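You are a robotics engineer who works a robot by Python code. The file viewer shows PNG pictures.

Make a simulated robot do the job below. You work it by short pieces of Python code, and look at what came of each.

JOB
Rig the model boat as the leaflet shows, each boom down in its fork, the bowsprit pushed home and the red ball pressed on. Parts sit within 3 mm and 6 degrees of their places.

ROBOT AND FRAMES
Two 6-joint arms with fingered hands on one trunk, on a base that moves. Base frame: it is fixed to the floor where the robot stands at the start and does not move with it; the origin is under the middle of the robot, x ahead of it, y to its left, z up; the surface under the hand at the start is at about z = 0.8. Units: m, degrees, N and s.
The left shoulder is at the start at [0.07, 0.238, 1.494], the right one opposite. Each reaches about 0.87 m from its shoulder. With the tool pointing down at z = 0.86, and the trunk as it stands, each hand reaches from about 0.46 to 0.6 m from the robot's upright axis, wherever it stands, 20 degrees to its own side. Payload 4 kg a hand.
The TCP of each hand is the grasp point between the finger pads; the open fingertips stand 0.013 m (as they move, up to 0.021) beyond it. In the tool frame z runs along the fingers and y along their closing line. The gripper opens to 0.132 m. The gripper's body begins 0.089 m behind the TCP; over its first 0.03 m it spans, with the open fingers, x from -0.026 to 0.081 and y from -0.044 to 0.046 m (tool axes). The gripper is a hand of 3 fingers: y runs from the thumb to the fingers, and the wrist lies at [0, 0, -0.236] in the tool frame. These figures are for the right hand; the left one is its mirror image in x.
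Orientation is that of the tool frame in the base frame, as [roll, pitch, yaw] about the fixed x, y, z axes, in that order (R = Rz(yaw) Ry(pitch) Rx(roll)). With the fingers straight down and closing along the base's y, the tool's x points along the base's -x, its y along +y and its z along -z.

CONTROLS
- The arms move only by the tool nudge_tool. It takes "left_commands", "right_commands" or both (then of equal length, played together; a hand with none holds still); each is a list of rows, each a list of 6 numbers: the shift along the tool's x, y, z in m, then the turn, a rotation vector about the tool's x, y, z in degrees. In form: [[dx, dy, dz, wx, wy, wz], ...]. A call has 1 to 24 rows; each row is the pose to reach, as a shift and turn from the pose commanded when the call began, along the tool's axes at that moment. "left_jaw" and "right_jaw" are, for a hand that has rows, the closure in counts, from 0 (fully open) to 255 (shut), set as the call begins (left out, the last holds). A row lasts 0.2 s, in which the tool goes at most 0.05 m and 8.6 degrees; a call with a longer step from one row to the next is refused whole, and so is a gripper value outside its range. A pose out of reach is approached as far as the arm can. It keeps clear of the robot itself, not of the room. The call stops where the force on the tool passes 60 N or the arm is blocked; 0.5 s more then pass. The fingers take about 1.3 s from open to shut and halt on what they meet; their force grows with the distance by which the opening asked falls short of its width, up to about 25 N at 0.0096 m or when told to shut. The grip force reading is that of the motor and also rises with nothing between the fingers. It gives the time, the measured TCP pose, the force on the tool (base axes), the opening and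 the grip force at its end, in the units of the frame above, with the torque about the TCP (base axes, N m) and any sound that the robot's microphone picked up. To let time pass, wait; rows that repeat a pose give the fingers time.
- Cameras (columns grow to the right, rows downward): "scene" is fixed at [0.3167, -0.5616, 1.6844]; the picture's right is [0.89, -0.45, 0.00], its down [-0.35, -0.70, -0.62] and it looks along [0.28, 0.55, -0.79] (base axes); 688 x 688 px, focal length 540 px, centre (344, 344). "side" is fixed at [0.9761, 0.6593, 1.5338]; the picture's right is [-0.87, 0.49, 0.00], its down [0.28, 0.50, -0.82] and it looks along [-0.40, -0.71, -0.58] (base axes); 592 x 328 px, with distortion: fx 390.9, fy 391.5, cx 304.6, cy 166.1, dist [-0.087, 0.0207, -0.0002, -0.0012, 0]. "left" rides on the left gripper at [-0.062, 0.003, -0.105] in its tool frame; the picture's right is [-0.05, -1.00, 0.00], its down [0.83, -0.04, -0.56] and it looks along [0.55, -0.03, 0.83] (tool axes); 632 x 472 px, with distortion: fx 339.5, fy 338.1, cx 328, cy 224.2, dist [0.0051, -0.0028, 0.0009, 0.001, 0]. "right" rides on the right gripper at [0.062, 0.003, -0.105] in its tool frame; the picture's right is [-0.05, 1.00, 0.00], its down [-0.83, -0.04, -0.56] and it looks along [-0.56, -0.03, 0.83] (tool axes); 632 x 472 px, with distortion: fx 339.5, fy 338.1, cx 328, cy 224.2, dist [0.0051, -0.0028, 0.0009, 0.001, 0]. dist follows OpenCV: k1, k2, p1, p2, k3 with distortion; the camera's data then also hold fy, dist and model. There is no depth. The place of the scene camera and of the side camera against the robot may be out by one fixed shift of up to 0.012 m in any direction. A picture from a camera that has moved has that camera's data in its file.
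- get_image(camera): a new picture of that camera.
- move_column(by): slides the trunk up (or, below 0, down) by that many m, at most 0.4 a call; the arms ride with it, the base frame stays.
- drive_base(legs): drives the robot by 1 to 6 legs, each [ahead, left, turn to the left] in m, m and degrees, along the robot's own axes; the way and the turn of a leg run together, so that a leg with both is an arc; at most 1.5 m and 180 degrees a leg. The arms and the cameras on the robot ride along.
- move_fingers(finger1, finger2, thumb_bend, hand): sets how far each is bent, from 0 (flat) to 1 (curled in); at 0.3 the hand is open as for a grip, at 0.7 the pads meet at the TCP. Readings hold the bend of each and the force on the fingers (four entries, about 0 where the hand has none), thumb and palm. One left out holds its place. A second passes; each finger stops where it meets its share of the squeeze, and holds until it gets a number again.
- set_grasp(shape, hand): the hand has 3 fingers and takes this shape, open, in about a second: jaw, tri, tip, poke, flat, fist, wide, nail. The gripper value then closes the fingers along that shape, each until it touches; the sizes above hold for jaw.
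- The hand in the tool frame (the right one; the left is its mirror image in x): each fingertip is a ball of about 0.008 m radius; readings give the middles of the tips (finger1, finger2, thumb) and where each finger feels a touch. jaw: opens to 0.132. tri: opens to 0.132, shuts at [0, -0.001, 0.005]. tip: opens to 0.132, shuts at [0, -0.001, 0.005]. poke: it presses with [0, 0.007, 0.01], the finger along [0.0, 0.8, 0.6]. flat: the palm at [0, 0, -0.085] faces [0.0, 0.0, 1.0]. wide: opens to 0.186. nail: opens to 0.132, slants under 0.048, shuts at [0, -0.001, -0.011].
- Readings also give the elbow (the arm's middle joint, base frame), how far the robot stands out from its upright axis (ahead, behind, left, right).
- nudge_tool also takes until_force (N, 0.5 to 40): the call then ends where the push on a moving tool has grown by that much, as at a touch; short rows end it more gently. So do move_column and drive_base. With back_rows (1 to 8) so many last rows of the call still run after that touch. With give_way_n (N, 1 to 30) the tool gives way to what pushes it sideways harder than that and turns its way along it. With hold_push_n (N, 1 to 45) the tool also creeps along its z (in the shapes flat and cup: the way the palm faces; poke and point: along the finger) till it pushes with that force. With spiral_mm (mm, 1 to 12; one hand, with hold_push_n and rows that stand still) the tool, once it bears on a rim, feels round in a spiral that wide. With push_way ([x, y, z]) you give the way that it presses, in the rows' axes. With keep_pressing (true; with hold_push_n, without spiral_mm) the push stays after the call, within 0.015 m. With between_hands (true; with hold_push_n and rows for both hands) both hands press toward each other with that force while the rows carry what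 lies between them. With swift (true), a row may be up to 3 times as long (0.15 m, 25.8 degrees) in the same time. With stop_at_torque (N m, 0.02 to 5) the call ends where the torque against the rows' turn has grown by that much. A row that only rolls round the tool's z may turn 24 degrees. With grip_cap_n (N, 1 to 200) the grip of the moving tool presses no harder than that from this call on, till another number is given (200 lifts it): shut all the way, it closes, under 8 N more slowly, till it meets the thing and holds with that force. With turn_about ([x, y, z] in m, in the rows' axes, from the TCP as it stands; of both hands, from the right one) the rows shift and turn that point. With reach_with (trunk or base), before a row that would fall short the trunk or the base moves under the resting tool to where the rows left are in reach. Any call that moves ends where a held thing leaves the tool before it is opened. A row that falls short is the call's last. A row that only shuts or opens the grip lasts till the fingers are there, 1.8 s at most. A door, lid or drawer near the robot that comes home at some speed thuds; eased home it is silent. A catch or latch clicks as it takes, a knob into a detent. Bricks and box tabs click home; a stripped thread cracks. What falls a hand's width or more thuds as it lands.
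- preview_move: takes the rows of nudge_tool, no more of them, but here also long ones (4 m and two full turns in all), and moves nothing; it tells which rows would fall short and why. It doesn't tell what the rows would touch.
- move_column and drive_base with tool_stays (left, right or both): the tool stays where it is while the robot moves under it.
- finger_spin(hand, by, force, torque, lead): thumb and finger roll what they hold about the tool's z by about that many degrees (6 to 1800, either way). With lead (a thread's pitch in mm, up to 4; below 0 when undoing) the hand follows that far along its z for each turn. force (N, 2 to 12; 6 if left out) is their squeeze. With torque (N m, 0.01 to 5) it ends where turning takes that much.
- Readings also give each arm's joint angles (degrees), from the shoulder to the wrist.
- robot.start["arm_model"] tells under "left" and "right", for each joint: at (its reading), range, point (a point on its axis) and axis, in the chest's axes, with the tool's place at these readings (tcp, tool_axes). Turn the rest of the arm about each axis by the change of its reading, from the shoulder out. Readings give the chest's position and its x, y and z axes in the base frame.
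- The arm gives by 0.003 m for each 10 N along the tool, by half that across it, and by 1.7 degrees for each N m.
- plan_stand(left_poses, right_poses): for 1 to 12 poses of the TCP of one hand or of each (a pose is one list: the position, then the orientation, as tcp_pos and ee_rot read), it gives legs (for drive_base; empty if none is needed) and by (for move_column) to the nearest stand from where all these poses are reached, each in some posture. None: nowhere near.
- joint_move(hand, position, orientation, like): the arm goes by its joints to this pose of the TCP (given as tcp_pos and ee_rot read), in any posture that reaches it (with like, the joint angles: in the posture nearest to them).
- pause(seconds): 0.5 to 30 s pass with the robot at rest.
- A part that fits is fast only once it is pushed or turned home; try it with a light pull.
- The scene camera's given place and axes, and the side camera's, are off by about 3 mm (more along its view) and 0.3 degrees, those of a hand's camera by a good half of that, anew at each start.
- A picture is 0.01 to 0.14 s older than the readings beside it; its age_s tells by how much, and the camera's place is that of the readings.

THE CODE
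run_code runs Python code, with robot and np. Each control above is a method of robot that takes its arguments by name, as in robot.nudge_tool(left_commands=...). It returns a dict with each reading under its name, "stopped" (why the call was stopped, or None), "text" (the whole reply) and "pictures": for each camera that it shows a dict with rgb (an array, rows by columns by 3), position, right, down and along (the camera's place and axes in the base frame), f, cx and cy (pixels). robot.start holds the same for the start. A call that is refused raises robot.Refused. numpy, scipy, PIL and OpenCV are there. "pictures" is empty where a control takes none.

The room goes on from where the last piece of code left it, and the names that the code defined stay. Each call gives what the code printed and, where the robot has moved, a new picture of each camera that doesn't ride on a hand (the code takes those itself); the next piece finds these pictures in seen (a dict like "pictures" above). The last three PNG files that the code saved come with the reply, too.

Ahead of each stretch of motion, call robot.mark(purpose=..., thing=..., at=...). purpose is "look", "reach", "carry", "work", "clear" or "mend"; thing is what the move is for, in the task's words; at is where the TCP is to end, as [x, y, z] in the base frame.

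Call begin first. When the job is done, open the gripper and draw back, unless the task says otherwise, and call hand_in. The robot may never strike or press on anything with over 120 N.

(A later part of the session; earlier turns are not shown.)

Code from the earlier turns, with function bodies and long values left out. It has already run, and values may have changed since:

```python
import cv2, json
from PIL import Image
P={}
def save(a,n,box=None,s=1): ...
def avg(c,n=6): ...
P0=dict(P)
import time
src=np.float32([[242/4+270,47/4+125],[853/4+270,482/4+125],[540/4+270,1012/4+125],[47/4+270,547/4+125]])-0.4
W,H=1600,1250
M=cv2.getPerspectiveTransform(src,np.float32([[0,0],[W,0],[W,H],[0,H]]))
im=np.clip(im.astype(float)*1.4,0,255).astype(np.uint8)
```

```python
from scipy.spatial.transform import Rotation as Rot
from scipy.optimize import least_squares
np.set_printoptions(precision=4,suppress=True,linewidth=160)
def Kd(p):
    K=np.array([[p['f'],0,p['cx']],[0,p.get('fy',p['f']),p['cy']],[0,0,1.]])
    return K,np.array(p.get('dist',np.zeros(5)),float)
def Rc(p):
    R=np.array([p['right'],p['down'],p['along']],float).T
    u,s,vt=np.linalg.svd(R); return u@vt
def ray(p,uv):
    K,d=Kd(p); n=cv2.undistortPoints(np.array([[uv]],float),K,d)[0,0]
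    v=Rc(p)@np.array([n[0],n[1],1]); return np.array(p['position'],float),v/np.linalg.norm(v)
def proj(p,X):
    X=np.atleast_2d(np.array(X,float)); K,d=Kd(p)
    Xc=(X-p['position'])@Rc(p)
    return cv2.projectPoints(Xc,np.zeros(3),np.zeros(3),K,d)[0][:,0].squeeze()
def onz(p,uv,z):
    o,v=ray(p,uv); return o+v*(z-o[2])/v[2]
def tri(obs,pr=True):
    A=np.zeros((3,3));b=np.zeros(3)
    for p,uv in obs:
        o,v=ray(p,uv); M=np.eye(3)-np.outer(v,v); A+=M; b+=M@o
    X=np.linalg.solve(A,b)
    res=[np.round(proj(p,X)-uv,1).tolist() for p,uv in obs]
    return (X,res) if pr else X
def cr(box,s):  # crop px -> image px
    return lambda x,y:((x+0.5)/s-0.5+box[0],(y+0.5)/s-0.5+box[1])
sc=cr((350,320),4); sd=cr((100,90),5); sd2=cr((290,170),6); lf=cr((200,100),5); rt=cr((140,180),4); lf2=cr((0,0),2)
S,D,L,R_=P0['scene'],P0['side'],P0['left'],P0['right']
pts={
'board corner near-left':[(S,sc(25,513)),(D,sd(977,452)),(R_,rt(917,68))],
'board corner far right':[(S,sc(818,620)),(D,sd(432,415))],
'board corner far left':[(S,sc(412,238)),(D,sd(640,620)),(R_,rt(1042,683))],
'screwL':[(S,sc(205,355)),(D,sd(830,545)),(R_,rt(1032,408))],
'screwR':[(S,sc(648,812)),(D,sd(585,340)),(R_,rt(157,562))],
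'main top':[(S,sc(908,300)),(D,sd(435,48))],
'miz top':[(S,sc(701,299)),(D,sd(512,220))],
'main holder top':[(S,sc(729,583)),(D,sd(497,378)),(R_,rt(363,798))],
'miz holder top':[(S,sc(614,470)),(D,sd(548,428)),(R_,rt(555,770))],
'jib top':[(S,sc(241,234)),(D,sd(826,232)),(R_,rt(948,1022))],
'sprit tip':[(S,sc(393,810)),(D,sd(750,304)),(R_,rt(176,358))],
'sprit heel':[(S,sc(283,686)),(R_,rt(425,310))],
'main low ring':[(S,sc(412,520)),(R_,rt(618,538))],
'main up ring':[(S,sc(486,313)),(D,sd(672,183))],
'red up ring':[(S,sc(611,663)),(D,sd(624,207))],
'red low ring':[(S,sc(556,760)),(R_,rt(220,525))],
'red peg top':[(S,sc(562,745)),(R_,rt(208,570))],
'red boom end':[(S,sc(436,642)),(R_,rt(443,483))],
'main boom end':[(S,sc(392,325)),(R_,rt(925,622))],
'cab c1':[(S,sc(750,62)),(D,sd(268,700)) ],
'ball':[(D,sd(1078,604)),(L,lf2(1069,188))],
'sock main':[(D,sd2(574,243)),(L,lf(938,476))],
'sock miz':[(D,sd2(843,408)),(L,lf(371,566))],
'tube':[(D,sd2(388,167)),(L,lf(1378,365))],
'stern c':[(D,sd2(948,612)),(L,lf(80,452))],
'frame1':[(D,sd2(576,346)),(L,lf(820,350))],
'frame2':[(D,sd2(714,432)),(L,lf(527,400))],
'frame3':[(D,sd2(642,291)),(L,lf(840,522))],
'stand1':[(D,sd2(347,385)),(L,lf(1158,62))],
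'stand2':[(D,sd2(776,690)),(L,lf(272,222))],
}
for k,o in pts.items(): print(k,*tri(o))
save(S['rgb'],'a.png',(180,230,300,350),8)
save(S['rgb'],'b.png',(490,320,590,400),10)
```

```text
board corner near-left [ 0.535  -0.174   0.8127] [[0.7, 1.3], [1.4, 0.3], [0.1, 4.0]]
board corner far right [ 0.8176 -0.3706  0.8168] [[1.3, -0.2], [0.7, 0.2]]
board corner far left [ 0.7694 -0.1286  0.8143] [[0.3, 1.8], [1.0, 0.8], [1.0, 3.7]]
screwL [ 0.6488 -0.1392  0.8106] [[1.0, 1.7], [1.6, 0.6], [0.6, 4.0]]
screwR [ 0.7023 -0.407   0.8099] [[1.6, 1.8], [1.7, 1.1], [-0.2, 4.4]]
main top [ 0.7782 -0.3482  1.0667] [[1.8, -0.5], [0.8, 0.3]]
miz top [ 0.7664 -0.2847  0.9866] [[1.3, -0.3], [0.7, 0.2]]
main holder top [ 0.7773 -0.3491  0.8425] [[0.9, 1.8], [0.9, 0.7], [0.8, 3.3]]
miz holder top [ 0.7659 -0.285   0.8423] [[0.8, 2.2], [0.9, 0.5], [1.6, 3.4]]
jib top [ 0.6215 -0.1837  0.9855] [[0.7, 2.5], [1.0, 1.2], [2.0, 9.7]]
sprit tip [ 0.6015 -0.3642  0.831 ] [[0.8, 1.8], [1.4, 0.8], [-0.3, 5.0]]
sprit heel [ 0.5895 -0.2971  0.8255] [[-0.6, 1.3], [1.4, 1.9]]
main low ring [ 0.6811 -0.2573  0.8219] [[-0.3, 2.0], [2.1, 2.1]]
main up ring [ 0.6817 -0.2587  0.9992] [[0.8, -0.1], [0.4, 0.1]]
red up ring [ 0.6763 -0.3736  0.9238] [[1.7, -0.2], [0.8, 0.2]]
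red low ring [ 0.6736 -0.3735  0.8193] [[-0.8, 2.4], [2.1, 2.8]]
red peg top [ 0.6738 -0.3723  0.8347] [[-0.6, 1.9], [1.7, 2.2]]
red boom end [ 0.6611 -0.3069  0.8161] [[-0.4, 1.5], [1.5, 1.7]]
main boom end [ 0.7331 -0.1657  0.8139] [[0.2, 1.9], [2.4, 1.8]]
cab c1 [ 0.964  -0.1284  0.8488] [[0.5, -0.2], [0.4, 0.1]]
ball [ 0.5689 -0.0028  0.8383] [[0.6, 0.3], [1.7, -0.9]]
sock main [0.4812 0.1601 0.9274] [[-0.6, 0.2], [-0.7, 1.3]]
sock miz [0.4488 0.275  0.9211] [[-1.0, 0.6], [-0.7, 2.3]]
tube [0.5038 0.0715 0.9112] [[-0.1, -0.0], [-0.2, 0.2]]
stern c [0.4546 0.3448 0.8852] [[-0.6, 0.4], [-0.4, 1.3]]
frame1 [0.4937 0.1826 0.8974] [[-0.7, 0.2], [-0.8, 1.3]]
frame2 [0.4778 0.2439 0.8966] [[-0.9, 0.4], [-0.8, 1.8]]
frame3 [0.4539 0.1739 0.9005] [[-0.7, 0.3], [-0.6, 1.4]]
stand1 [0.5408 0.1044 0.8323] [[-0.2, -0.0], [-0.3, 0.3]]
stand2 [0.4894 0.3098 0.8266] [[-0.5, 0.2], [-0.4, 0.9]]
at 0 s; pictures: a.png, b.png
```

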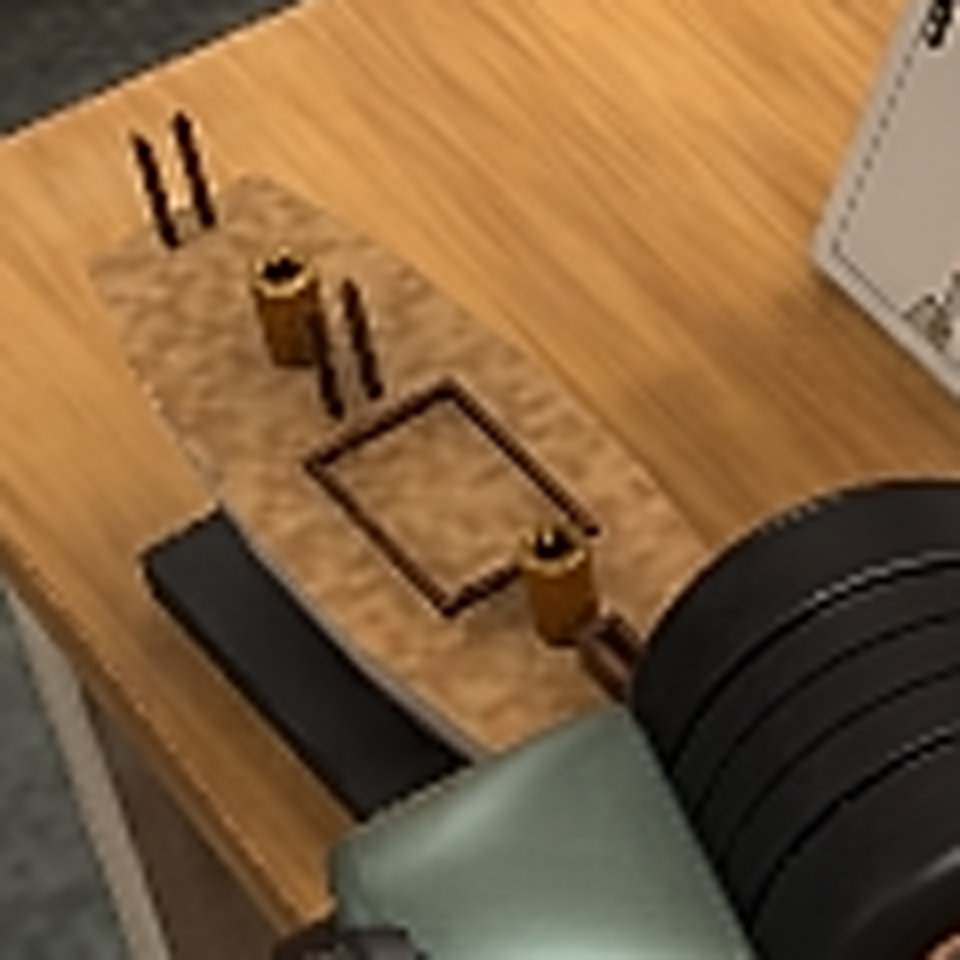

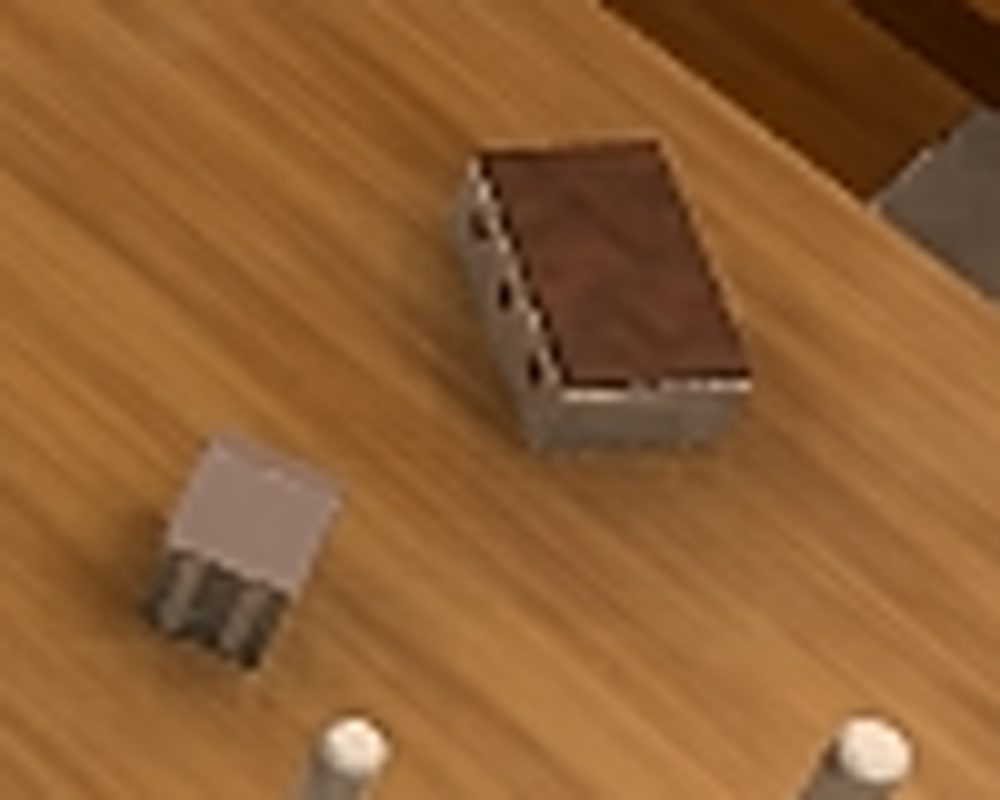

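```python
sh=cr((180,230),8); scb=cr((490,320),10)
pts['sock main'].append((S,sh(549,545))); pts['sock miz'].append((S,sh(283,271)))
pts['frame1'].append((S,sh(600,531))); pts['frame2'].append((S,sh(446,378))); pts['frame3'].append((S,sh(448,610)))
pts['frame4']=[(S,sh(304,463)),(L,lf(568,562))]
pts['stern c'].append((S,sh(248,174)))
pts['forkA1']=[(S,sh(181,115)),(L,lf(103,602)),(D,sd2(982,492))]
pts['forkA2']=[(S,sh(138,135)),(L,lf(122,656)),(D,sd2(995,466))]
pts['forkM1']=[(S,sh(349,283)),(L,lf(475,545)),(D,sd2(778,368))]
pts['forkM2']=[(L,lf(489,596)),(D,sd2(797,350))]
pts['cab c1']=[(S,scb(478,152)),(D,sd(268,705))]
del pts['cab c1']
pts['cab a']=[(S,scb(562,392)),(D,sd(270,662))]
pts['cab b']=[(S,scb(752,381)),(D,sd(195,665))]
pts['cab c']=[(S,scb(660,140)),(D,sd(173,749))]
pts['cab d']=[(S,scb(475,152)),(D,sd(250,745))]
pts['leaf TR']=[(S,(853/4+269.6,482/4+124.6)),(D,sd(492,334))]
pts['leaf TL']=[(S,(242/4+269.6,47/4+124.6)),(D,sd2(301,630))]
pts['leaf BL']=[(S,(47/4+269.6,547/4+124.6)),(L,lf2(472,77))]
pts['leaf BR']=[(S,(540/4+269.6,1012/4+124.6)),(R_,lf2(886,606))]
for p,n in ((S,'scene'),(D,'side'),(L,'left'),(R_,'right')): p['name']=n
OFF={n:np.zeros(6) for n in ['scene','side','left','right']}
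def corr(p,off=None):
    o=(off or OFF)[p['name']]; R=Rc(p); q=dict(p)
    q['position']=np.array(p['position'])+R@o[:3]
    R2=R@Rot.from_rotvec(o[3:]).as_matrix()
    q['right'],q['down'],q['along']=R2.T; return q
def BA(pts,known={},sig=0.6,show=True):
    names=list(pts); X0=np.array([tri([(corr(p),uv) for p,uv in pts[k]],False) if k not in known else known[k][0] for k in names])
    cams=['scene','side','left','right']
    def unpack(x): return {c:x[6*i:6*i+6] for i,c in enumerate(cams)},x[24:27],x[27:].reshape(-1,3)
    def f(x):
        off,shf,X=unpack(x); r=[]
        cache={}
        for k,Xk in zip(names,X):
            for p,uv in pts[k]:
                if id(p) not in cache: cache[id(p)]=corr(p,off)
                r+=list((proj(cache[id(p)],Xk)-uv)/sig)
            if k in known: r+=list((Xk-known[k][0])/known[k][1])
        for c,p in (('scene',S),('side',D)):
            r+=list((off[c][:3]-Rc(p).T@shf)/np.array([.002,.002,.004]))+list(off[c][3:]/np.radians(.22))
        for c in ('left','right'):
            r+=list(off[c][:3]/np.array([.0012,.0012,.002]))+list(off[c][3:]/np.radians(.14))
        r+=list(shf/0.006)
        return np.array(r)
    x0=np.r_[np.concatenate([OFF[c] for c in cams]),np.zeros(3),X0.ravel()]
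    s=least_squares(f,x0,loss='soft_l1',x_scale=0.001)
    off,shf,X=unpack(s.x)
    for c in cams: OFF[c]=off[c].copy(); print(c,off[c][:3]*1000,np.degrees(off[c][3:]))
    print('shift',shf)
    out=dict(zip(names,X))
    if show:
        for k in names: print(k,out[k],[np.round(proj(corr(p),out[k])-uv,1).tolist() for p,uv in pts[k]])
    return out
X=BA(pts)
AM=robot.start['arm_model']
def fk(hand,q,base=(0,0,0),zc=1.4938,full=False):
    m=AM[hand]; R=np.eye(3); t=np.zeros(3); js=[]
    for i in range(7):
        a=np.array(m['axis'][i]); p=np.array(m['point'][i]); js.append(R@p+t)
        if i==2: continue
        Ri=Rot.from_rotvec(a/np.linalg.norm(a)*np.radians(q[i]-m['at'][i])).as_matrix()
        t=R@(p-Ri@p)+t; R=R@Ri
    Rb=Rot.from_euler('z',base[2],degrees=True).as_matrix()
    Rch=Rb@Rot.from_euler('y',0.0026).as_matrix(); o=np.array([base[0],base[1],zc])+Rb@np.array([0.0035,0.001,0])
    pos=Rch@(R@np.array(m['tcp'])+t)+o; Rt=Rch@R@np.array(m['tool_axes']).T
    if full: return pos,Rt,[Rch@j+o for j in js]
    return pos,Rt
print(fk('right',robot.start['right_joint angles']))
save(S['rgb'],'a.png',None,2)
save(D['rgb'],'b.png',None,2.5)
```

```text
scene [-0.286   5.4789  4.9895] [-0.1206  0.1436 -0.0163]
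side [-0.2714  5.5822  3.8333] [-0.1032  0.1415  0.0561]
left [-0.1621  0.8296  0.5101] [-0.0745 -0.0356  0.0307]
right [-0.0628  0.6188  1.4588] [-0.0019  0.0314 -0.08  ]
shift [-0.0004 -0.0007 -0.007 ]
board corner near-left [ 0.5363 -0.1736  0.8041] [[-0.1, -0.6], [0.2, 0.3], [-0.3, -0.0]]
board corner far right [ 0.8171 -0.3734  0.8067] [[-0.1, 0.0], [-0.2, -0.0]]
board corner far left [ 0.7704 -0.1289  0.808 ] [[-0.4, -0.2], [-0.3, 0.1], [-0.2, 0.0]]
screwL [ 0.6498 -0.1389  0.8035] [[0.1, -0.4], [0.5, 0.2], [-0.3, -0.0]]
screwR [ 0.7019 -0.4078  0.8039] [[0.3, -0.0], [0.8, 0.1], [0.0, 0.0]]
main top [ 0.777  -0.3504  1.0575] [[0.1, -0.0], [0.2, 0.1]]
miz top [ 0.7657 -0.2871  0.9771] [[-0.1, 0.0], [-0.1, -0.0]]
main holder top [ 0.7772 -0.3503  0.8378] [[0.1, -0.2], [-0.2, -0.7], [0.1, -0.3]]
miz holder top [ 0.7658 -0.2863  0.8376] [[0.1, 0.3], [-0.2, -0.9], [0.4, -0.1]]
jib top [ 0.6219 -0.1841  0.9791] [[-0.1, 0.4], [-0.1, 0.3], [0.1, 0.1]]
sprit tip [ 0.6018 -0.3654  0.8241] [[-0.0, 0.2], [0.3, 0.0], [0.1, 0.2]]
sprit heel [ 0.5918 -0.2996  0.8202] [[0.2, -0.4], [-0.1, -0.2]]
main low ring [ 0.6824 -0.2597  0.8178] [[-0.0, 0.1], [0.0, 0.0]]
main up ring [ 0.6813 -0.2609  0.9897] [[-0.2, 0.0], [-0.5, -0.1]]
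red up ring [ 0.6752 -0.3757  0.9139] [[0.0, -0.0], [0.1, 0.0]]
red low ring [ 0.6749 -0.3765  0.8149] [[-0.2, 0.9], [0.3, 0.4]]
red peg top [ 0.6752 -0.375   0.8309] [[-0.0, 0.1], [0.0, 0.1]]
red boom end [ 0.6629 -0.3093  0.8119] [[0.1, -0.4], [-0.2, -0.2]]
main boom end [ 0.7333 -0.1683  0.811 ] [[-0.0, -0.0], [-0.0, -0.0]]
ball [ 0.5626 -0.0119  0.82  ] [[-0.0, -0.0], [-0.0, 0.0]]
sock main [0.471  0.1556 0.909 ] [[0.1, 0.5], [0.1, 0.3], [0.4, -0.1]]
sock miz [0.4429 0.276  0.9096] [[0.0, 0.5], [0.3, 0.1], [-0.1, -0.4]]
tube [0.4927 0.0609 0.8896] [[-0.3, -0.0], [-0.1, 0.1]]
stern c [0.4514 0.347  0.8787] [[0.4, -0.6], [-0.2, -0.1], [0.3, 0.5]]
frame1 [0.4873 0.1802 0.8829] [[-0.4, 0.1], [0.1, -0.1], [-0.8, -0.1]]
frame2 [0.4725 0.2442 0.8852] [[-0.2, 0.1], [-0.2, 0.3], [0.5, 0.1]]
frame3 [0.4448 0.1707 0.8841] [[-0.0, 0.3], [0.3, -0.1], [-0.5, -0.2]]
stand1 [0.535  0.0991 0.8152] [[-0.5, -0.0], [-0.1, 0.1]]
stand2 [0.4854 0.3116 0.8168] [[0.3, -0.1], [0.1, -0.1]]
frame4 [0.4299 0.2339 0.8834] [[0.1, 0.1], [-0.0, 0.1]]
forkA1 [0.4356 0.3336 0.9173] [[-0.2, 0.3], [-0.3, 0.0], [-0.5, -0.1]]
forkA2 [0.4235 0.3298 0.9198] [[-0.1, -0.3], [0.2, -0.2], [0.3, 0.0]]
forkM1 [0.455  0.2529 0.9185] [[0.2, 0.2], [-0.1, -0.0], [0.2, -0.3]]
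forkM2 [0.4425 0.2498 0.9186] [[0.0, -0.1], [0.3, -0.2]]
cab a [ 0.9555 -0.1777  0.8214] [[0.1, -0.0], [0.2, 0.1]]
cab b [ 0.9905 -0.1928  0.8224] [[0.3, -0.1], [0.5, 0.1]]
cab c [ 1.0134 -0.1367  0.8229] [[-0.1, 0.0], [-0.2, -0.1]]
cab d [ 0.9783 -0.1218  0.8219] [[-0.1, 0.0], [-0.1, -0.0]]
leaf TR [ 0.835  -0.0509  1.0629] [[-0.1, 0.0], [-0.1, -0.0]]
leaf TL [0.7468 0.3598 1.0648] [[-0.2, -0.0], [-0.1, 0.0]]
leaf BL [0.6003 0.3255 0.8061] [[0.2, 0.0], [-0.0, 0.1]]
leaf BR [ 0.6932 -0.0799  0.7979] [[0.1, 0.3], [0.1, 0.1]]
(array([ 0.4327, -0.2063,  0.9875]), array([[-1.    , -0.0005,  0.0007],
       [-0.0005,  1.    ,  0.0011],
       [-0.0007,  0.0011, -1.    ]]))
at 0 s; pictures: a.png, b.png
```

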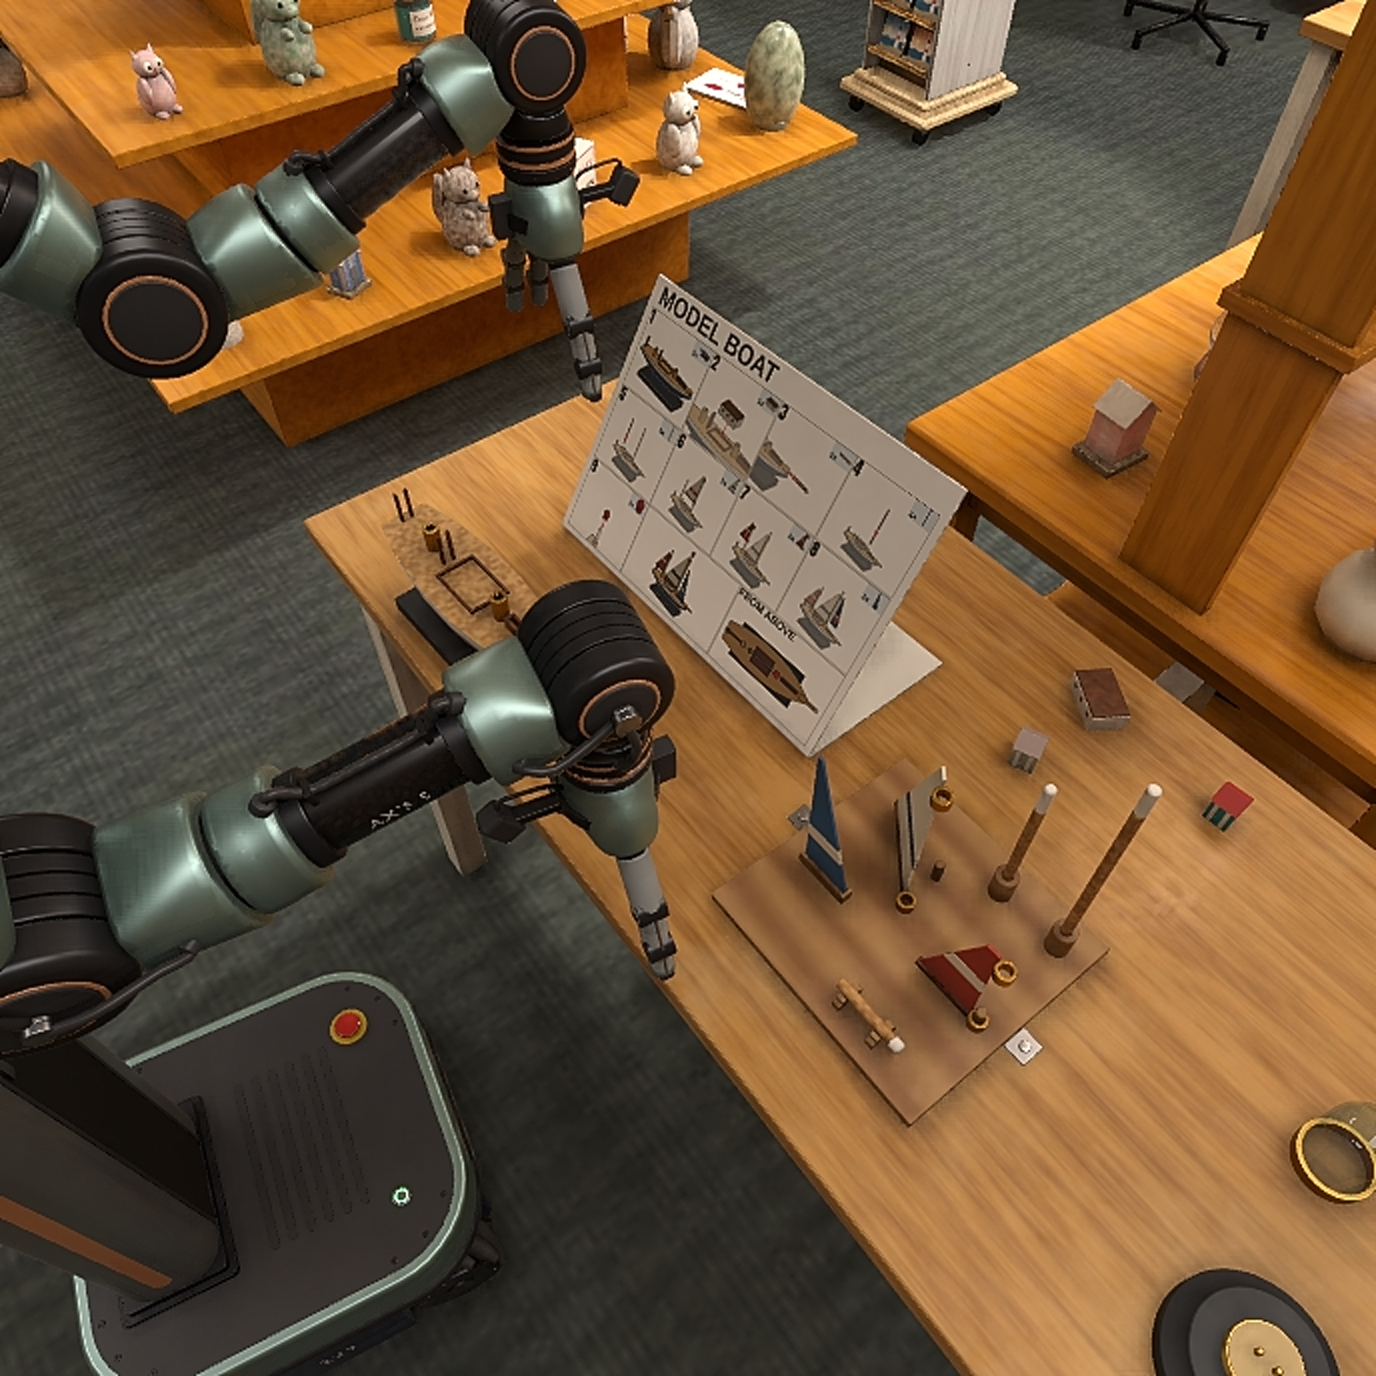

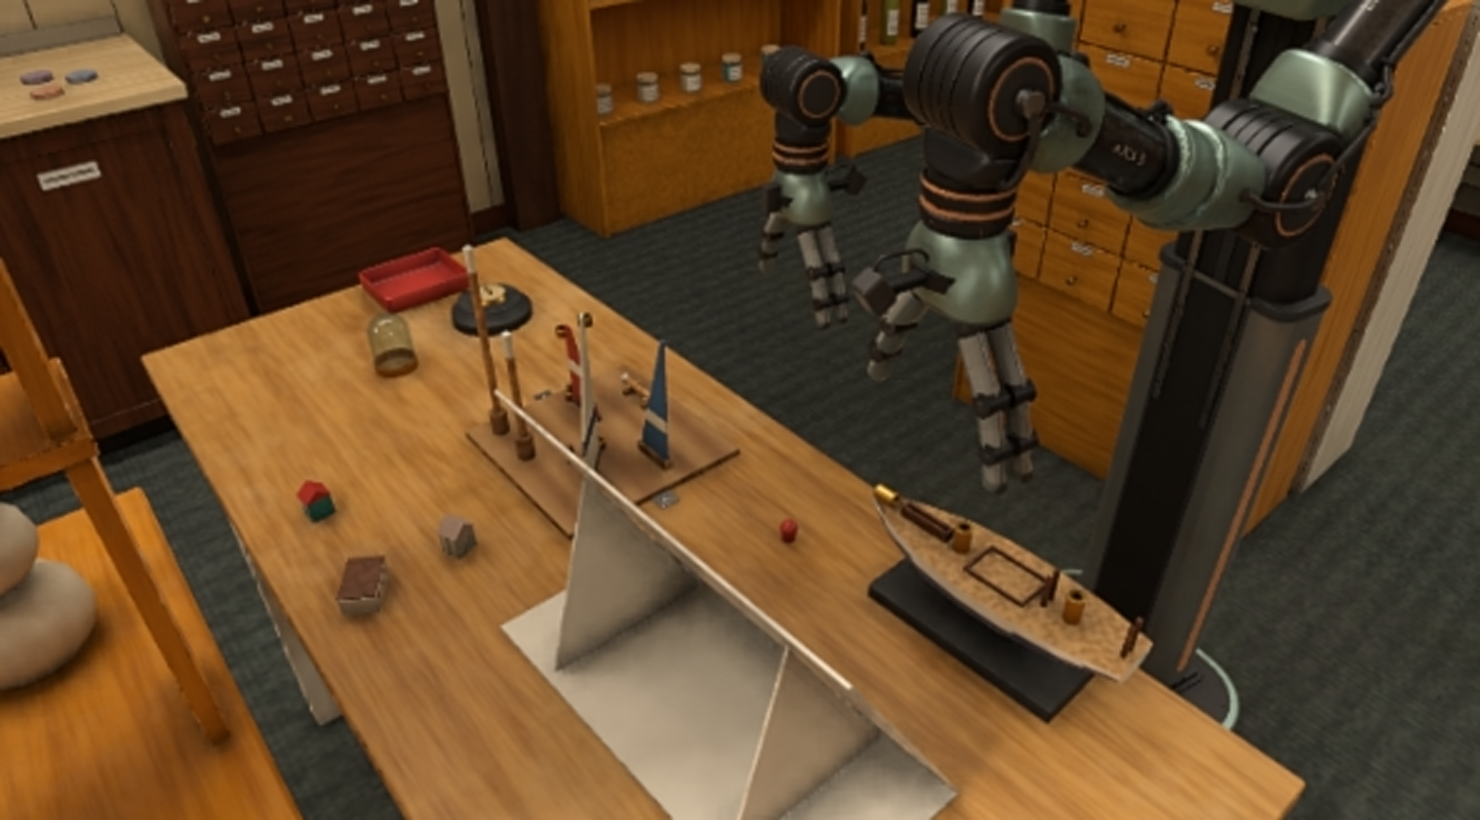

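```python
import math
def rod(a,t):
    c,s=math.cos(t),math.sin(t); x,y,z=a; C=1-c
    return np.array([[c+x*x*C,x*y*C-z*s,x*z*C+y*s],[y*x*C+z*s,c+y*y*C,y*z*C-x*s],[z*x*C-y*s,z*y*C+x*s,c+z*z*C]])
MM={}
for h in AM:
    m=AM[h]; ax=np.array(m['axis'],float); n=np.linalg.norm(ax,axis=1); n[2]=1
    MM[h]=(ax/n[:,None],np.array(m['point']),np.array(m['at']),np.array(m['tcp']),np.array(m['tool_axes']).T,np.array(m['range']))
ACT=[0,1,3,4,5,6]
def fkc(h,q):
    ax,pt,at,tcp,T,_=MM[h]; R=np.eye(3); t=np.zeros(3); js=[];as_=[]
    for i in ACT:
        js.append(R@pt[i]+t); as_.append(R@ax[i])
        Ri=rod(ax[i],math.radians(q[i]-at[i])); t=R@(pt[i]-Ri@pt[i])+t; R=R@Ri
    return R@tcp+t,R@T,np.array(js),np.array(as_)
def chest(st):
    Rb=rod((0,0,1),math.radians(st[2])); return np.array([st[0],st[1],st[3]])+Rb@np.array([0.0055,0.001,0]),Rb@rod((0,1,0),0.0026)
def rv(R):
    c=np.clip((np.trace(R)-1)/2,-1,1); a=math.acos(c); v=np.array([R[2,1]-R[1,2],R[0,2]-R[2,0],R[1,0]-R[0,1]])
    n=np.linalg.norm(v); return v*(a/n) if n>1e-9 else v*0.5
def ik(h,pos,R,st,q0=None,it=40):
    o,Rch=chest(st); pc=Rch.T@(np.array(pos)-o); Rt=Rch.T@R
    q=np.array(q0 if q0 is not None else [20,10,0,80,0,-70,0],float)
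    for k in range(it):
        p,Rr,js,a=fkc(h,q); e=np.r_[pc-p,0.25*rv(Rt@Rr.T)]
        if np.abs(e).max()<2e-4: break
        J=np.r_[np.cross(a,p-js).T,0.25*a.T]
        d=np.degrees(J.T@np.linalg.solve(J@J.T+1e-4*np.eye(6),e)); m=np.abs(d).max()
        q[ACT]+=d*min(1,25/m)
        q[3]=max(q[3],3)
    ok=np.abs(e).max()<1e-3
    rg=MM[h][5]; marg=np.minimum(q-rg[:,0],rg[:,1]-q); marg[3]=min(q[3]-25,144-q[3]); mg=marg[ACT].min()
    return q,(mg if ok else -99),js@Rch.T+o
def ori(psi,th,hand='right',roll=0):
    ps,t=math.radians(psi),math.radians(th)
    z=np.array([math.cos(t)*math.cos(ps),math.cos(t)*math.sin(ps),-math.sin(t)]); x=np.array([math.sin(t)*math.cos(ps),math.sin(t)*math.sin(ps),math.cos(t)])
    if hand=='left': x=-x
    return np.array([x,np.cross(z,x),z]).T@rod((0,0,1),math.radians(roll))
Sc,Dc,Lc,Rr_=corr(S),corr(D),corr(L),corr(R_)
for n,uv in dict(FL=(305,523),F2=(968,1375),FL2=(590,392),back=(1375,848),back2=(950,525)).items(): print(n,onz(Sc,lf2(*uv),0.8))
for uv in [(370,975),(410,1010),(478,1170),(440,1270),(130,1062),(80,1300)]: print('base',onz(Sc,lf2(*uv),0.3))
print('leg',onz(Sc,lf2(468,872),0), 'display',onz(Sc,lf2(290,443),0),onz(Sc,lf2(690,280),0))
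print('post',onz(Sc,lf2(1120,555),0.75),onz(Sc,lf2(1205,612),0.75))
sp=cr((0,0),2.5)
print('leaf base',onz(Sc,lf2(941,664),0.8),onz(Dc,sp(503,628),0.8),onz(Dc,sp(952,792),0.8))
print('hut',onz(Sc,lf2(1027,752),0.815),onz(Sc,lf2(1226,808),0.815))
for st in [(0,0,0,1.4938),(0.3,-0.05,0,1.3),(0.33,0.0,0,1.3),(0.33,-0.1,12,1.3),(0.33,-0.1,12,1.25),(0.3,-0.1,25,1.25),(0.3,-0.1,25,1.2),(0.33,-0.1,25,1.3)]:
    for th in (90,70):
        print(st,th,ik('right',(0.9845,-0.157,0.818),ori(67.8,th),st)[:2])
```

```text
FL [0.3321 0.4668 0.8   ]
F2 [ 0.5273 -0.5747  0.8   ]
FL2 [0.7284 0.5455 0.8   ]
back [ 1.1081 -0.4032  0.8   ]
back2 [1.0055 0.1278 0.8   ]
base [0.1992 0.1508 0.3   ]
base [0.2323 0.0803 0.3   ]
base [ 0.2449 -0.1468  0.3   ]
base [ 0.1697 -0.229   0.3   ]
base [-0.1071  0.1737  0.3   ]
base [-0.2007 -0.0773  0.3   ]
leg [0.3798 0.4135 0.    ] display [0.3843 1.6947 0.    ] [1.5553 1.8958 0.    ]
post [1.1983 0.0326 0.75  ] [ 1.2246 -0.0836  0.75  ]
leaf base [ 0.8752 -0.0415  0.8   ] [ 0.874  -0.0408  0.8   ] [0.6019 0.3242 0.8   ]
hut [ 0.8768 -0.179   0.815 ] [ 1.0038 -0.3132  0.815 ]
(0, 0, 0, 1.4938) 90 (array([ 48.284 ,  -3.5354,   0.    ,  30.    ,  -3.3968, -68.0178,  24.8165]), -99)
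(0, 0, 0, 1.4938) 70 (array([ 46.978 ,  -0.3701,   0.    ,  30.    ,   9.7777, -60.9545,  20.9272]), -99)
(0.3, -0.05, 0, 1.3) 90 (array([ 66.5145, -10.6382,   0.    ,   3.    ,  -4.6183, -69.3539,  34.9184]), -99)
(0.3, -0.05, 0, 1.3) 70 (array([ 60.5412,  -4.9524,   0.    ,  10.7208,  17.2925, -63.0868,  19.6032]), np.float64(-14.279237220292744))
(0.33, 0.0, 0, 1.3) 90 (array([ 57.6048,  -7.2806,   0.    ,  18.9961,  -4.0027, -76.7241,  29.3928]), np.float64(-6.003894394558905))
(0.33, 0.0, 0, 1.3) 70 (array([ 42.4561,  -0.5068,   0.    ,  44.9952,  18.2931, -80.0283,  20.4985]), np.float64(19.99522488224052))
(0.33, -0.1, 12, 1.3) 90 (array([ 43.6886,  -4.5721,   0.    ,  45.1753,  -3.3295, -88.9314,  37.5084]), np.float64(18.42785923148926))
(0.33, -0.1, 12, 1.3) 70 (array([ 31.866 ,   2.555 ,   0.    ,  62.7959,  18.9287, -83.738 ,  32.8061]), np.float64(25.55502187808797))
(0.33, -0.1, 12, 1.25) 90 (array([ 43.2773,  -4.8783,   0.    ,  54.9392,  -3.5543, -98.2993,  37.2248]), np.float64(16.700705061192224))
(0.33, -0.1, 12, 1.25) 70 (array([ 32.5511,   2.7758,   0.    ,  70.7738,  19.0054, -91.9817,  35.5152]), np.float64(23.01832250591599))
(0.3, -0.1, 25, 1.25) 90 (array([  36.8927,   12.4498,    0.    ,   64.5619,   10.1293, -101.9222,   41.8383]), np.float64(13.077779207488888))
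(0.3, -0.1, 25, 1.25) 70 (array([ 25.3194,  22.2542,   0.    ,  77.1047,  35.2423, -89.5932,  43.9041]), np.float64(25.40681375909716))
(0.3, -0.1, 25, 1.2) 90 (array([  38.8767,   13.2575,    0.    ,   70.2937,   10.9618, -109.5959,   42.6721]), np.float64(5.404053302811846))
(0.3, -0.1, 25, 1.2) 70 (array([ 27.4928,  24.0215,   0.    ,  82.6054,  37.028 , -96.3325,  47.3977]), np.float64(18.66749034692272))
(0.33, -0.1, 25, 1.3) 90 (array([ 29.7824,  11.2299,   0.    ,  67.3622,   9.7916, -97.5041,  42.9507]), np.float64(17.495881337354916))
(0.33, -0.1, 25, 1.3) 70 (array([ 18.4735,  20.7756,   0.    ,  78.5586,  34.3372, -83.9714,  43.3821]), np.float64(31.02863651545273))
at 0 s; pictures: none, as the robot has not moved
```

```python
tasks={
'cabP':[([(0.4586,0.207,0.897)],[(103,90),(103,75),(103,60)])],
'sprit':[([(0.599,-0.346,0.826)],[(99,90),(99,60)]),([(0.5,0.025,0.89)],[(103,90),(103,60)])],
'main':[([(0.777,-0.35,0.99),(0.777,-0.35,1.04)],[(0,10),(30,10),(60,10)]),([(0.471,0.156,1.06),(0.471,0.156,1.11)],[(30,10),(60,10),(90,10)])],
'miz':[([(0.766,-0.287,0.95)],[(40,10),(60,10),(80,10)]),([(0.443,0.276,1.02),(0.443,0.276,1.07)],[(30,10),(50,10),(70,10)])],
'sail':[([(0.696,-0.236,0.91)],[(61,30)]),([(0.465,0.182,1.01),(0.465,0.182,1.25)],[(103,30)])],
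'red':[([(0.67,-0.35,0.87)],[(100,75)]),([(0.437,0.3,0.97),(0.437,0.3,1.13)],[(103,75)])],
'jib':[([(0.625,-0.2,0.88)],[(100,30)]),([(0.478,0.125,0.96)],[(103,30)])],
'ball':[([(0.563,-0.012,0.82)],[(30,50),(60,50),(90,50)]),([(0.471,0.156,1.16)],[(30,50),(60,50),(90,50)])],
}
def score(st):
    out={}
    for k,v in tasks.items():
        for j,(ps,os_) in enumerate(v):
            out[k+str(j)]=max(min(ik('right',p,ori(*o),st,it=20)[1] for p in ps) for o in os_)
    return out
import itertools
t0=time.time(); res=[]
for st in itertools.product([0.1,0.17,0.24],[-0.1,0,0.1,0.2],[0,15,30,45],[1.35,1.42,1.49]):
    s=score(st); res.append((sum(min(v,8) if v>-30 else -30 for v in s.values()),st,s))
res.sort(key=lambda r:-r[0])
for r in res[:14]: print(round(r[0]),r[1],{k:int(v) for k,v in r[2].items()})
print(time.time()-t0)
```

```text
61 (0.1, -0.1, 45, 1.49) {'cabP0': 8, 'sprit0': 30, 'sprit1': 33, 'main0': 14, 'main1': 24, 'miz0': 21, 'miz1': -7, 'sail0': -1, 'sail1': 9, 'red0': 35, 'red1': -17, 'jib0': 7, 'jib1': 30, 'ball0': 40, 'ball1': 0}
8 (0.1, -0.1, 45, 1.42) {'cabP0': 4, 'sprit0': 16, 'sprit1': 32, 'main0': -57, 'main1': 17, 'miz0': 22, 'miz1': -18, 'sail0': 15, 'sail1': 5, 'red0': 7, 'red1': -20, 'jib0': 26, 'jib1': 33, 'ball0': 45, 'ball1': -4}
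-9 (0.1, 0, 45, 1.42) {'cabP0': 15, 'sprit0': 20, 'sprit1': 27, 'main0': -12, 'main1': 11, 'miz0': 24, 'miz1': -8, 'sail0': 12, 'sail1': -99, 'red0': 4, 'red1': -27, 'jib0': 17, 'jib1': 31, 'ball0': 32, 'ball1': -8}
-10 (0.1, 0, 30, 1.42) {'cabP0': -1, 'sprit0': 36, 'sprit1': 33, 'main0': 16, 'main1': 18, 'miz0': -16, 'miz1': -23, 'sail0': 14, 'sail1': 1, 'red0': 40, 'red1': -47, 'jib0': 17, 'jib1': 31, 'ball0': 44, 'ball1': -12}
-15 (0.1, 0, 45, 1.49) {'cabP0': 17, 'sprit0': 24, 'sprit1': 35, 'main0': 3, 'main1': 25, 'miz0': -99, 'miz1': 1, 'sail0': 16, 'sail1': 0, 'red0': 20, 'red1': -21, 'jib0': -99, 'jib1': 38, 'ball0': 42, 'ball1': -1}
-17 (0.17, -0.1, 45, 1.49) {'cabP0': 0, 'sprit0': 23, 'sprit1': 24, 'main0': 4, 'main1': 11, 'miz0': 29, 'miz1': -19, 'sail0': 22, 'sail1': -13, 'red0': 18, 'red1': -34, 'jib0': 29, 'jib1': 22, 'ball0': 35, 'ball1': -48}
-18 (0.17, 0, 45, 1.49) {'cabP0': 7, 'sprit0': 14, 'sprit1': 27, 'main0': 5, 'main1': 18, 'miz0': 9, 'miz1': -11, 'sail0': 21, 'sail1': -10, 'red0': -63, 'red1': -66, 'jib0': 4, 'jib1': 30, 'ball0': 33, 'ball1': -8}
-20 (0.17, 0.1, 30, 1.42) {'cabP0': 1, 'sprit0': 17, 'sprit1': 24, 'main0': 2, 'main1': 8, 'miz0': 18, 'miz1': -19, 'sail0': -6, 'sail1': -14, 'red0': 24, 'red1': -99, 'jib0': 13, 'jib1': 27, 'ball0': 32, 'ball1': -17}
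-28 (0.1, 0.1, 15, 1.35) {'cabP0': -10, 'sprit0': 39, 'sprit1': 16, 'main0': 34, 'main1': 12, 'miz0': 14, 'miz1': -43, 'sail0': 37, 'sail1': -8, 'red0': 26, 'red1': -99, 'jib0': 7, 'jib1': 23, 'ball0': 38, 'ball1': -28}
-40 (0.1, -0.1, 30, 1.42) {'cabP0': -8, 'sprit0': 45, 'sprit1': 16, 'main0': 23, 'main1': 2, 'miz0': 13, 'miz1': -30, 'sail0': 36, 'sail1': -16, 'red0': 45, 'red1': -32, 'jib0': 33, 'jib1': 14, 'ball0': 30, 'ball1': -39}
-41 (0.17, 0, 30, 1.49) {'cabP0': -4, 'sprit0': 33, 'sprit1': 27, 'main0': 21, 'main1': 17, 'miz0': -12, 'miz1': -20, 'sail0': 16, 'sail1': -15, 'red0': 40, 'red1': -99, 'jib0': 8, 'jib1': 23, 'ball0': 37, 'ball1': -99}
-45 (0.17, 0.1, 15, 1.42) {'cabP0': -13, 'sprit0': 45, 'sprit1': 26, 'main0': 27, 'main1': 13, 'miz0': 8, 'miz1': -33, 'sail0': 35, 'sail1': -21, 'red0': 34, 'red1': -99, 'jib0': 7, 'jib1': 28, 'ball0': 42, 'ball1': -99}
-54 (0.1, 0, 30, 1.49) {'cabP0': 4, 'sprit0': 42, 'sprit1': 32, 'main0': -17, 'main1': 26, 'miz0': -99, 'miz1': -9, 'sail0': 19, 'sail1': 9, 'red0': 20, 'red1': -38, 'jib0': -99, 'jib1': 29, 'ball0': 39, 'ball1': -4}
-55 (0.1, 0.2, 15, 1.35) {'cabP0': 8, 'sprit0': 37, 'sprit1': 30, 'main0': 31, 'main1': 13, 'miz0': -99, 'miz1': 5, 'sail0': 0, 'sail1': 5, 'red0': -99, 'red1': -99, 'jib0': -99, 'jib1': 32, 'ball0': 43, 'ball1': -2}
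15.635295867919922
at 0 s; pictures: none, as the robot has not moved
```

```python
def ikm(h,pos,R,st):
    best=None
    for q0 in ([20,10,0,80,0,-70,0],[10,20,0,70,70,-60,-60],[10,20,0,70,-70,-60,60],[10,20,0,70,0,50,0],[10,20,0,70,100,-60,-100]):
        r=ik(h,pos,R,st,q0,it=25)
        if best is None or r[1]>best[1]: best=r
        if r[1]>-20: break
    return best
tasks={
'cabP':[([(0.4586,0.207,0.897),(0.4586,0.207,0.95)],[(103,90),(103,75)])],
'sprit':[([(0.599,-0.346,0.826)],[(99,90)]),([(0.5,0.025,0.89)],[(103,90)])],
'main':[([(0.777,-0.35,1.0),(0.777,-0.35,1.05)],[(10,5),(25,5)]),([(0.471,0.156,1.07),(0.471,0.156,1.12)],[(60,5),(80,5)])],
'miz':[([(0.766,-0.287,0.955)],[(50,15),(60,10)]),([(0.443,0.276,1.03),(0.443,0.276,1.07)],[(50,10),(65,10)])],
'sail':[([(0.696,-0.236,0.9)],[(61,25)]),([(0.465,0.182,1.0),(0.465,0.182,1.23)],[(103,25)])],
'jib':[([(0.625,-0.2,0.88)],[(100,35)]),([(0.478,0.125,0.96)],[(103,35)])],
'ball':[([(0.563,-0.012,0.82)],[(60,50)]),([(0.471,0.156,1.16)],[(60,50),(90,50),(70,35)])],
}
def score2(b):
    out={}
    for k,v in tasks.items():
        for j,(ps,os_) in enumerate(v):
            for zc in (1.494,1.42,1.35,1.28):
                m=max(min(ikm('right',p,ori(*o),(*b,zc))[1] for p in ps) for o in os_)
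                if m>5: break
            out[k+str(j)]=(int(m),zc)
    return out
for b in [(0.08,-0.1,45),(0.05,-0.1,50),(0.03,-0.05,45),(0.05,-0.02,45),(0.08,-0.05,55),(0.0,0,40),(0.05,0.05,40)]:
    print(b,score2(b))
for st in [(0.33,-0.05,45,1.4),(0.33,-0.05,45,1.35),(0.30,-0.05,45,1.35),(0.30,-0.08,45,1.33),(0.33,-0.08,45,1.38)]:
    print(st,ik('right',(0.9845,-0.157,0.818),ori(67.8,90),st)[:2],ik('right',(0.9845,-0.157,0.818),ori(67.8,75),st)[:2],ik('right',(0.96,-0.17,1.12),ori(67.8,75),(*st[:3],1.494))[:2])
```

```text
(0.08, -0.1, 45) {'cabP0': (-10, 1.28), 'sprit0': (35, 1.494), 'sprit1': (18, 1.494), 'main0': (20, 1.494), 'main1': (21, 1.494), 'miz0': (26, 1.42), 'miz1': (-99, 1.28), 'sail0': (25, 1.42), 'sail1': (15, 1.494), 'jib0': (10, 1.494), 'jib1': (31, 1.494), 'ball0': (34, 1.494), 'ball1': (8, 1.494)}
(0.05, -0.1, 50) {'cabP0': (11, 1.494), 'sprit0': (32, 1.494), 'sprit1': (27, 1.494), 'main0': (19, 1.494), 'main1': (30, 1.494), 'miz0': (26, 1.42), 'miz1': (-35, 1.28), 'sail0': (24, 1.42), 'sail1': (16, 1.494), 'jib0': (23, 1.42), 'jib1': (40, 1.494), 'ball0': (40, 1.494), 'ball1': (13, 1.494)}
(0.03, -0.05, 45) {'cabP0': (12, 1.494), 'sprit0': (33, 1.494), 'sprit1': (28, 1.494), 'main0': (24, 1.494), 'main1': (32, 1.494), 'miz0': (11, 1.42), 'miz1': (-28, 1.28), 'sail0': (12, 1.35), 'sail1': (17, 1.494), 'jib0': (14, 1.42), 'jib1': (42, 1.494), 'ball0': (43, 1.494), 'ball1': (13, 1.494)}
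(0.05, -0.02, 45) {'cabP0': (12, 1.494), 'sprit0': (33, 1.494), 'sprit1': (29, 1.494), 'main0': (22, 1.494), 'main1': (29, 1.494), 'miz0': (8, 1.42), 'miz1': (-40, 1.28), 'sail0': (7, 1.35), 'sail1': (12, 1.494), 'jib0': (15, 1.42), 'jib1': (45, 1.494), 'ball0': (43, 1.494), 'ball1': (7, 1.494)}
(0.08, -0.05, 55) {'cabP0': (17, 1.494), 'sprit0': (17, 1.494), 'sprit1': (31, 1.494), 'main0': (10, 1.494), 'main1': (22, 1.494), 'miz0': (16, 1.42), 'miz1': (-57, 1.28), 'sail0': (13, 1.42), 'sail1': (-99, 1.28), 'jib0': (5, 1.42), 'jib1': (36, 1.494), 'ball0': (33, 1.494), 'ball1': (-7, 1.28)}
(0.0, 0, 40) {'cabP0': (15, 1.494), 'sprit0': (13, 1.494), 'sprit1': (29, 1.494), 'main0': (18, 1.42), 'main1': (35, 1.494), 'miz0': (9, 1.28), 'miz1': (10, 1.494), 'sail0': (-99, 1.28), 'sail1': (22, 1.494), 'jib0': (15, 1.35), 'jib1': (45, 1.494), 'ball0': (40, 1.494), 'ball1': (16, 1.494)}
(0.05, 0.05, 40) {'cabP0': (14, 1.494), 'sprit0': (20, 1.494), 'sprit1': (30, 1.494), 'main0': (12, 1.42), 'main1': (27, 1.494), 'miz0': (13, 1.35), 'miz1': (9, 1.494), 'sail0': (21, 1.35), 'sail1': (11, 1.494), 'jib0': (22, 1.35), 'jib1': (44, 1.494), 'ball0': (42, 1.494), 'ball1': (-2, 1.28)}
(0.33, -0.05, 45, 1.4) (array([  0.1521,  41.0636,   0.    ,  69.3159,  43.0241, -74.6916,  53.1139]), np.float64(40.308396652460175)) (array([-11.285 ,  47.677 ,   0.    ,  73.2012,  62.2059, -56.0102,  48.7762]), np.float64(48.20119724977623)) (array([-29.5108,  91.1415,   0.    , 105.9131,  90.4335, -52.759 ,  80.07  ]), -99)
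(0.33, -0.05, 45, 1.35) (array([ -3.8307,  47.7239,   0.    ,  79.4603,  48.7117, -79.1276,  59.2231]), np.float64(35.87239597640399)) (array([-17.8451,  57.1466,   0.    ,  83.2884,  67.8583, -55.6765,  57.067 ]), np.float64(48.15493513920781)) (array([-29.5108,  91.1415,   0.    , 105.9131,  90.4335, -52.759 ,  80.07  ]), -99)
(0.3, -0.05, 45, 1.35) (array([  3.4668,  45.6826,   0.    ,  70.9069,  46.5582, -80.1821,  53.2974]), np.float64(34.81794882987684)) (array([ -9.785 ,  53.998 ,   0.    ,  75.4519,  66.9616, -59.9272,  50.7272]), np.float64(50.45189934603144)) (array([-28.5065,  91.8812,   0.    , 101.1333,  93.5277, -50.9985,  74.7801]), -99)
(0.3, -0.08, 45, 1.33) (array([  6.3546,  43.8761,   0.    ,  74.1547,  43.7706, -84.8894,  56.1907]), np.float64(30.110552838506976)) (array([ -7.2952,  53.2113,   0.    ,  79.6348,  63.45  , -63.8878,  55.6679]), np.float64(51.112172388828874)) (array([-19.2419,  78.5384,   0.    , 102.4674,  78.4247, -59.3863,  78.1355]), -99)
(0.33, -0.08, 45, 1.38) (array([  2.2991,  39.5935,   0.    ,  73.2302,  40.3855, -79.3943,  56.3671]), np.float64(35.60565237913279)) (array([ -9.7304,  47.21  ,   0.    ,  78.0319,  58.6856, -59.7117,  54.1087]), np.float64(53.03186974390094)) (array([-29.3712,  88.2927,   0.    , 108.7331,  79.2201, -47.5938,  86.5367]), -99)
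at 0 s; pictures: none, as the robot has not moved
```

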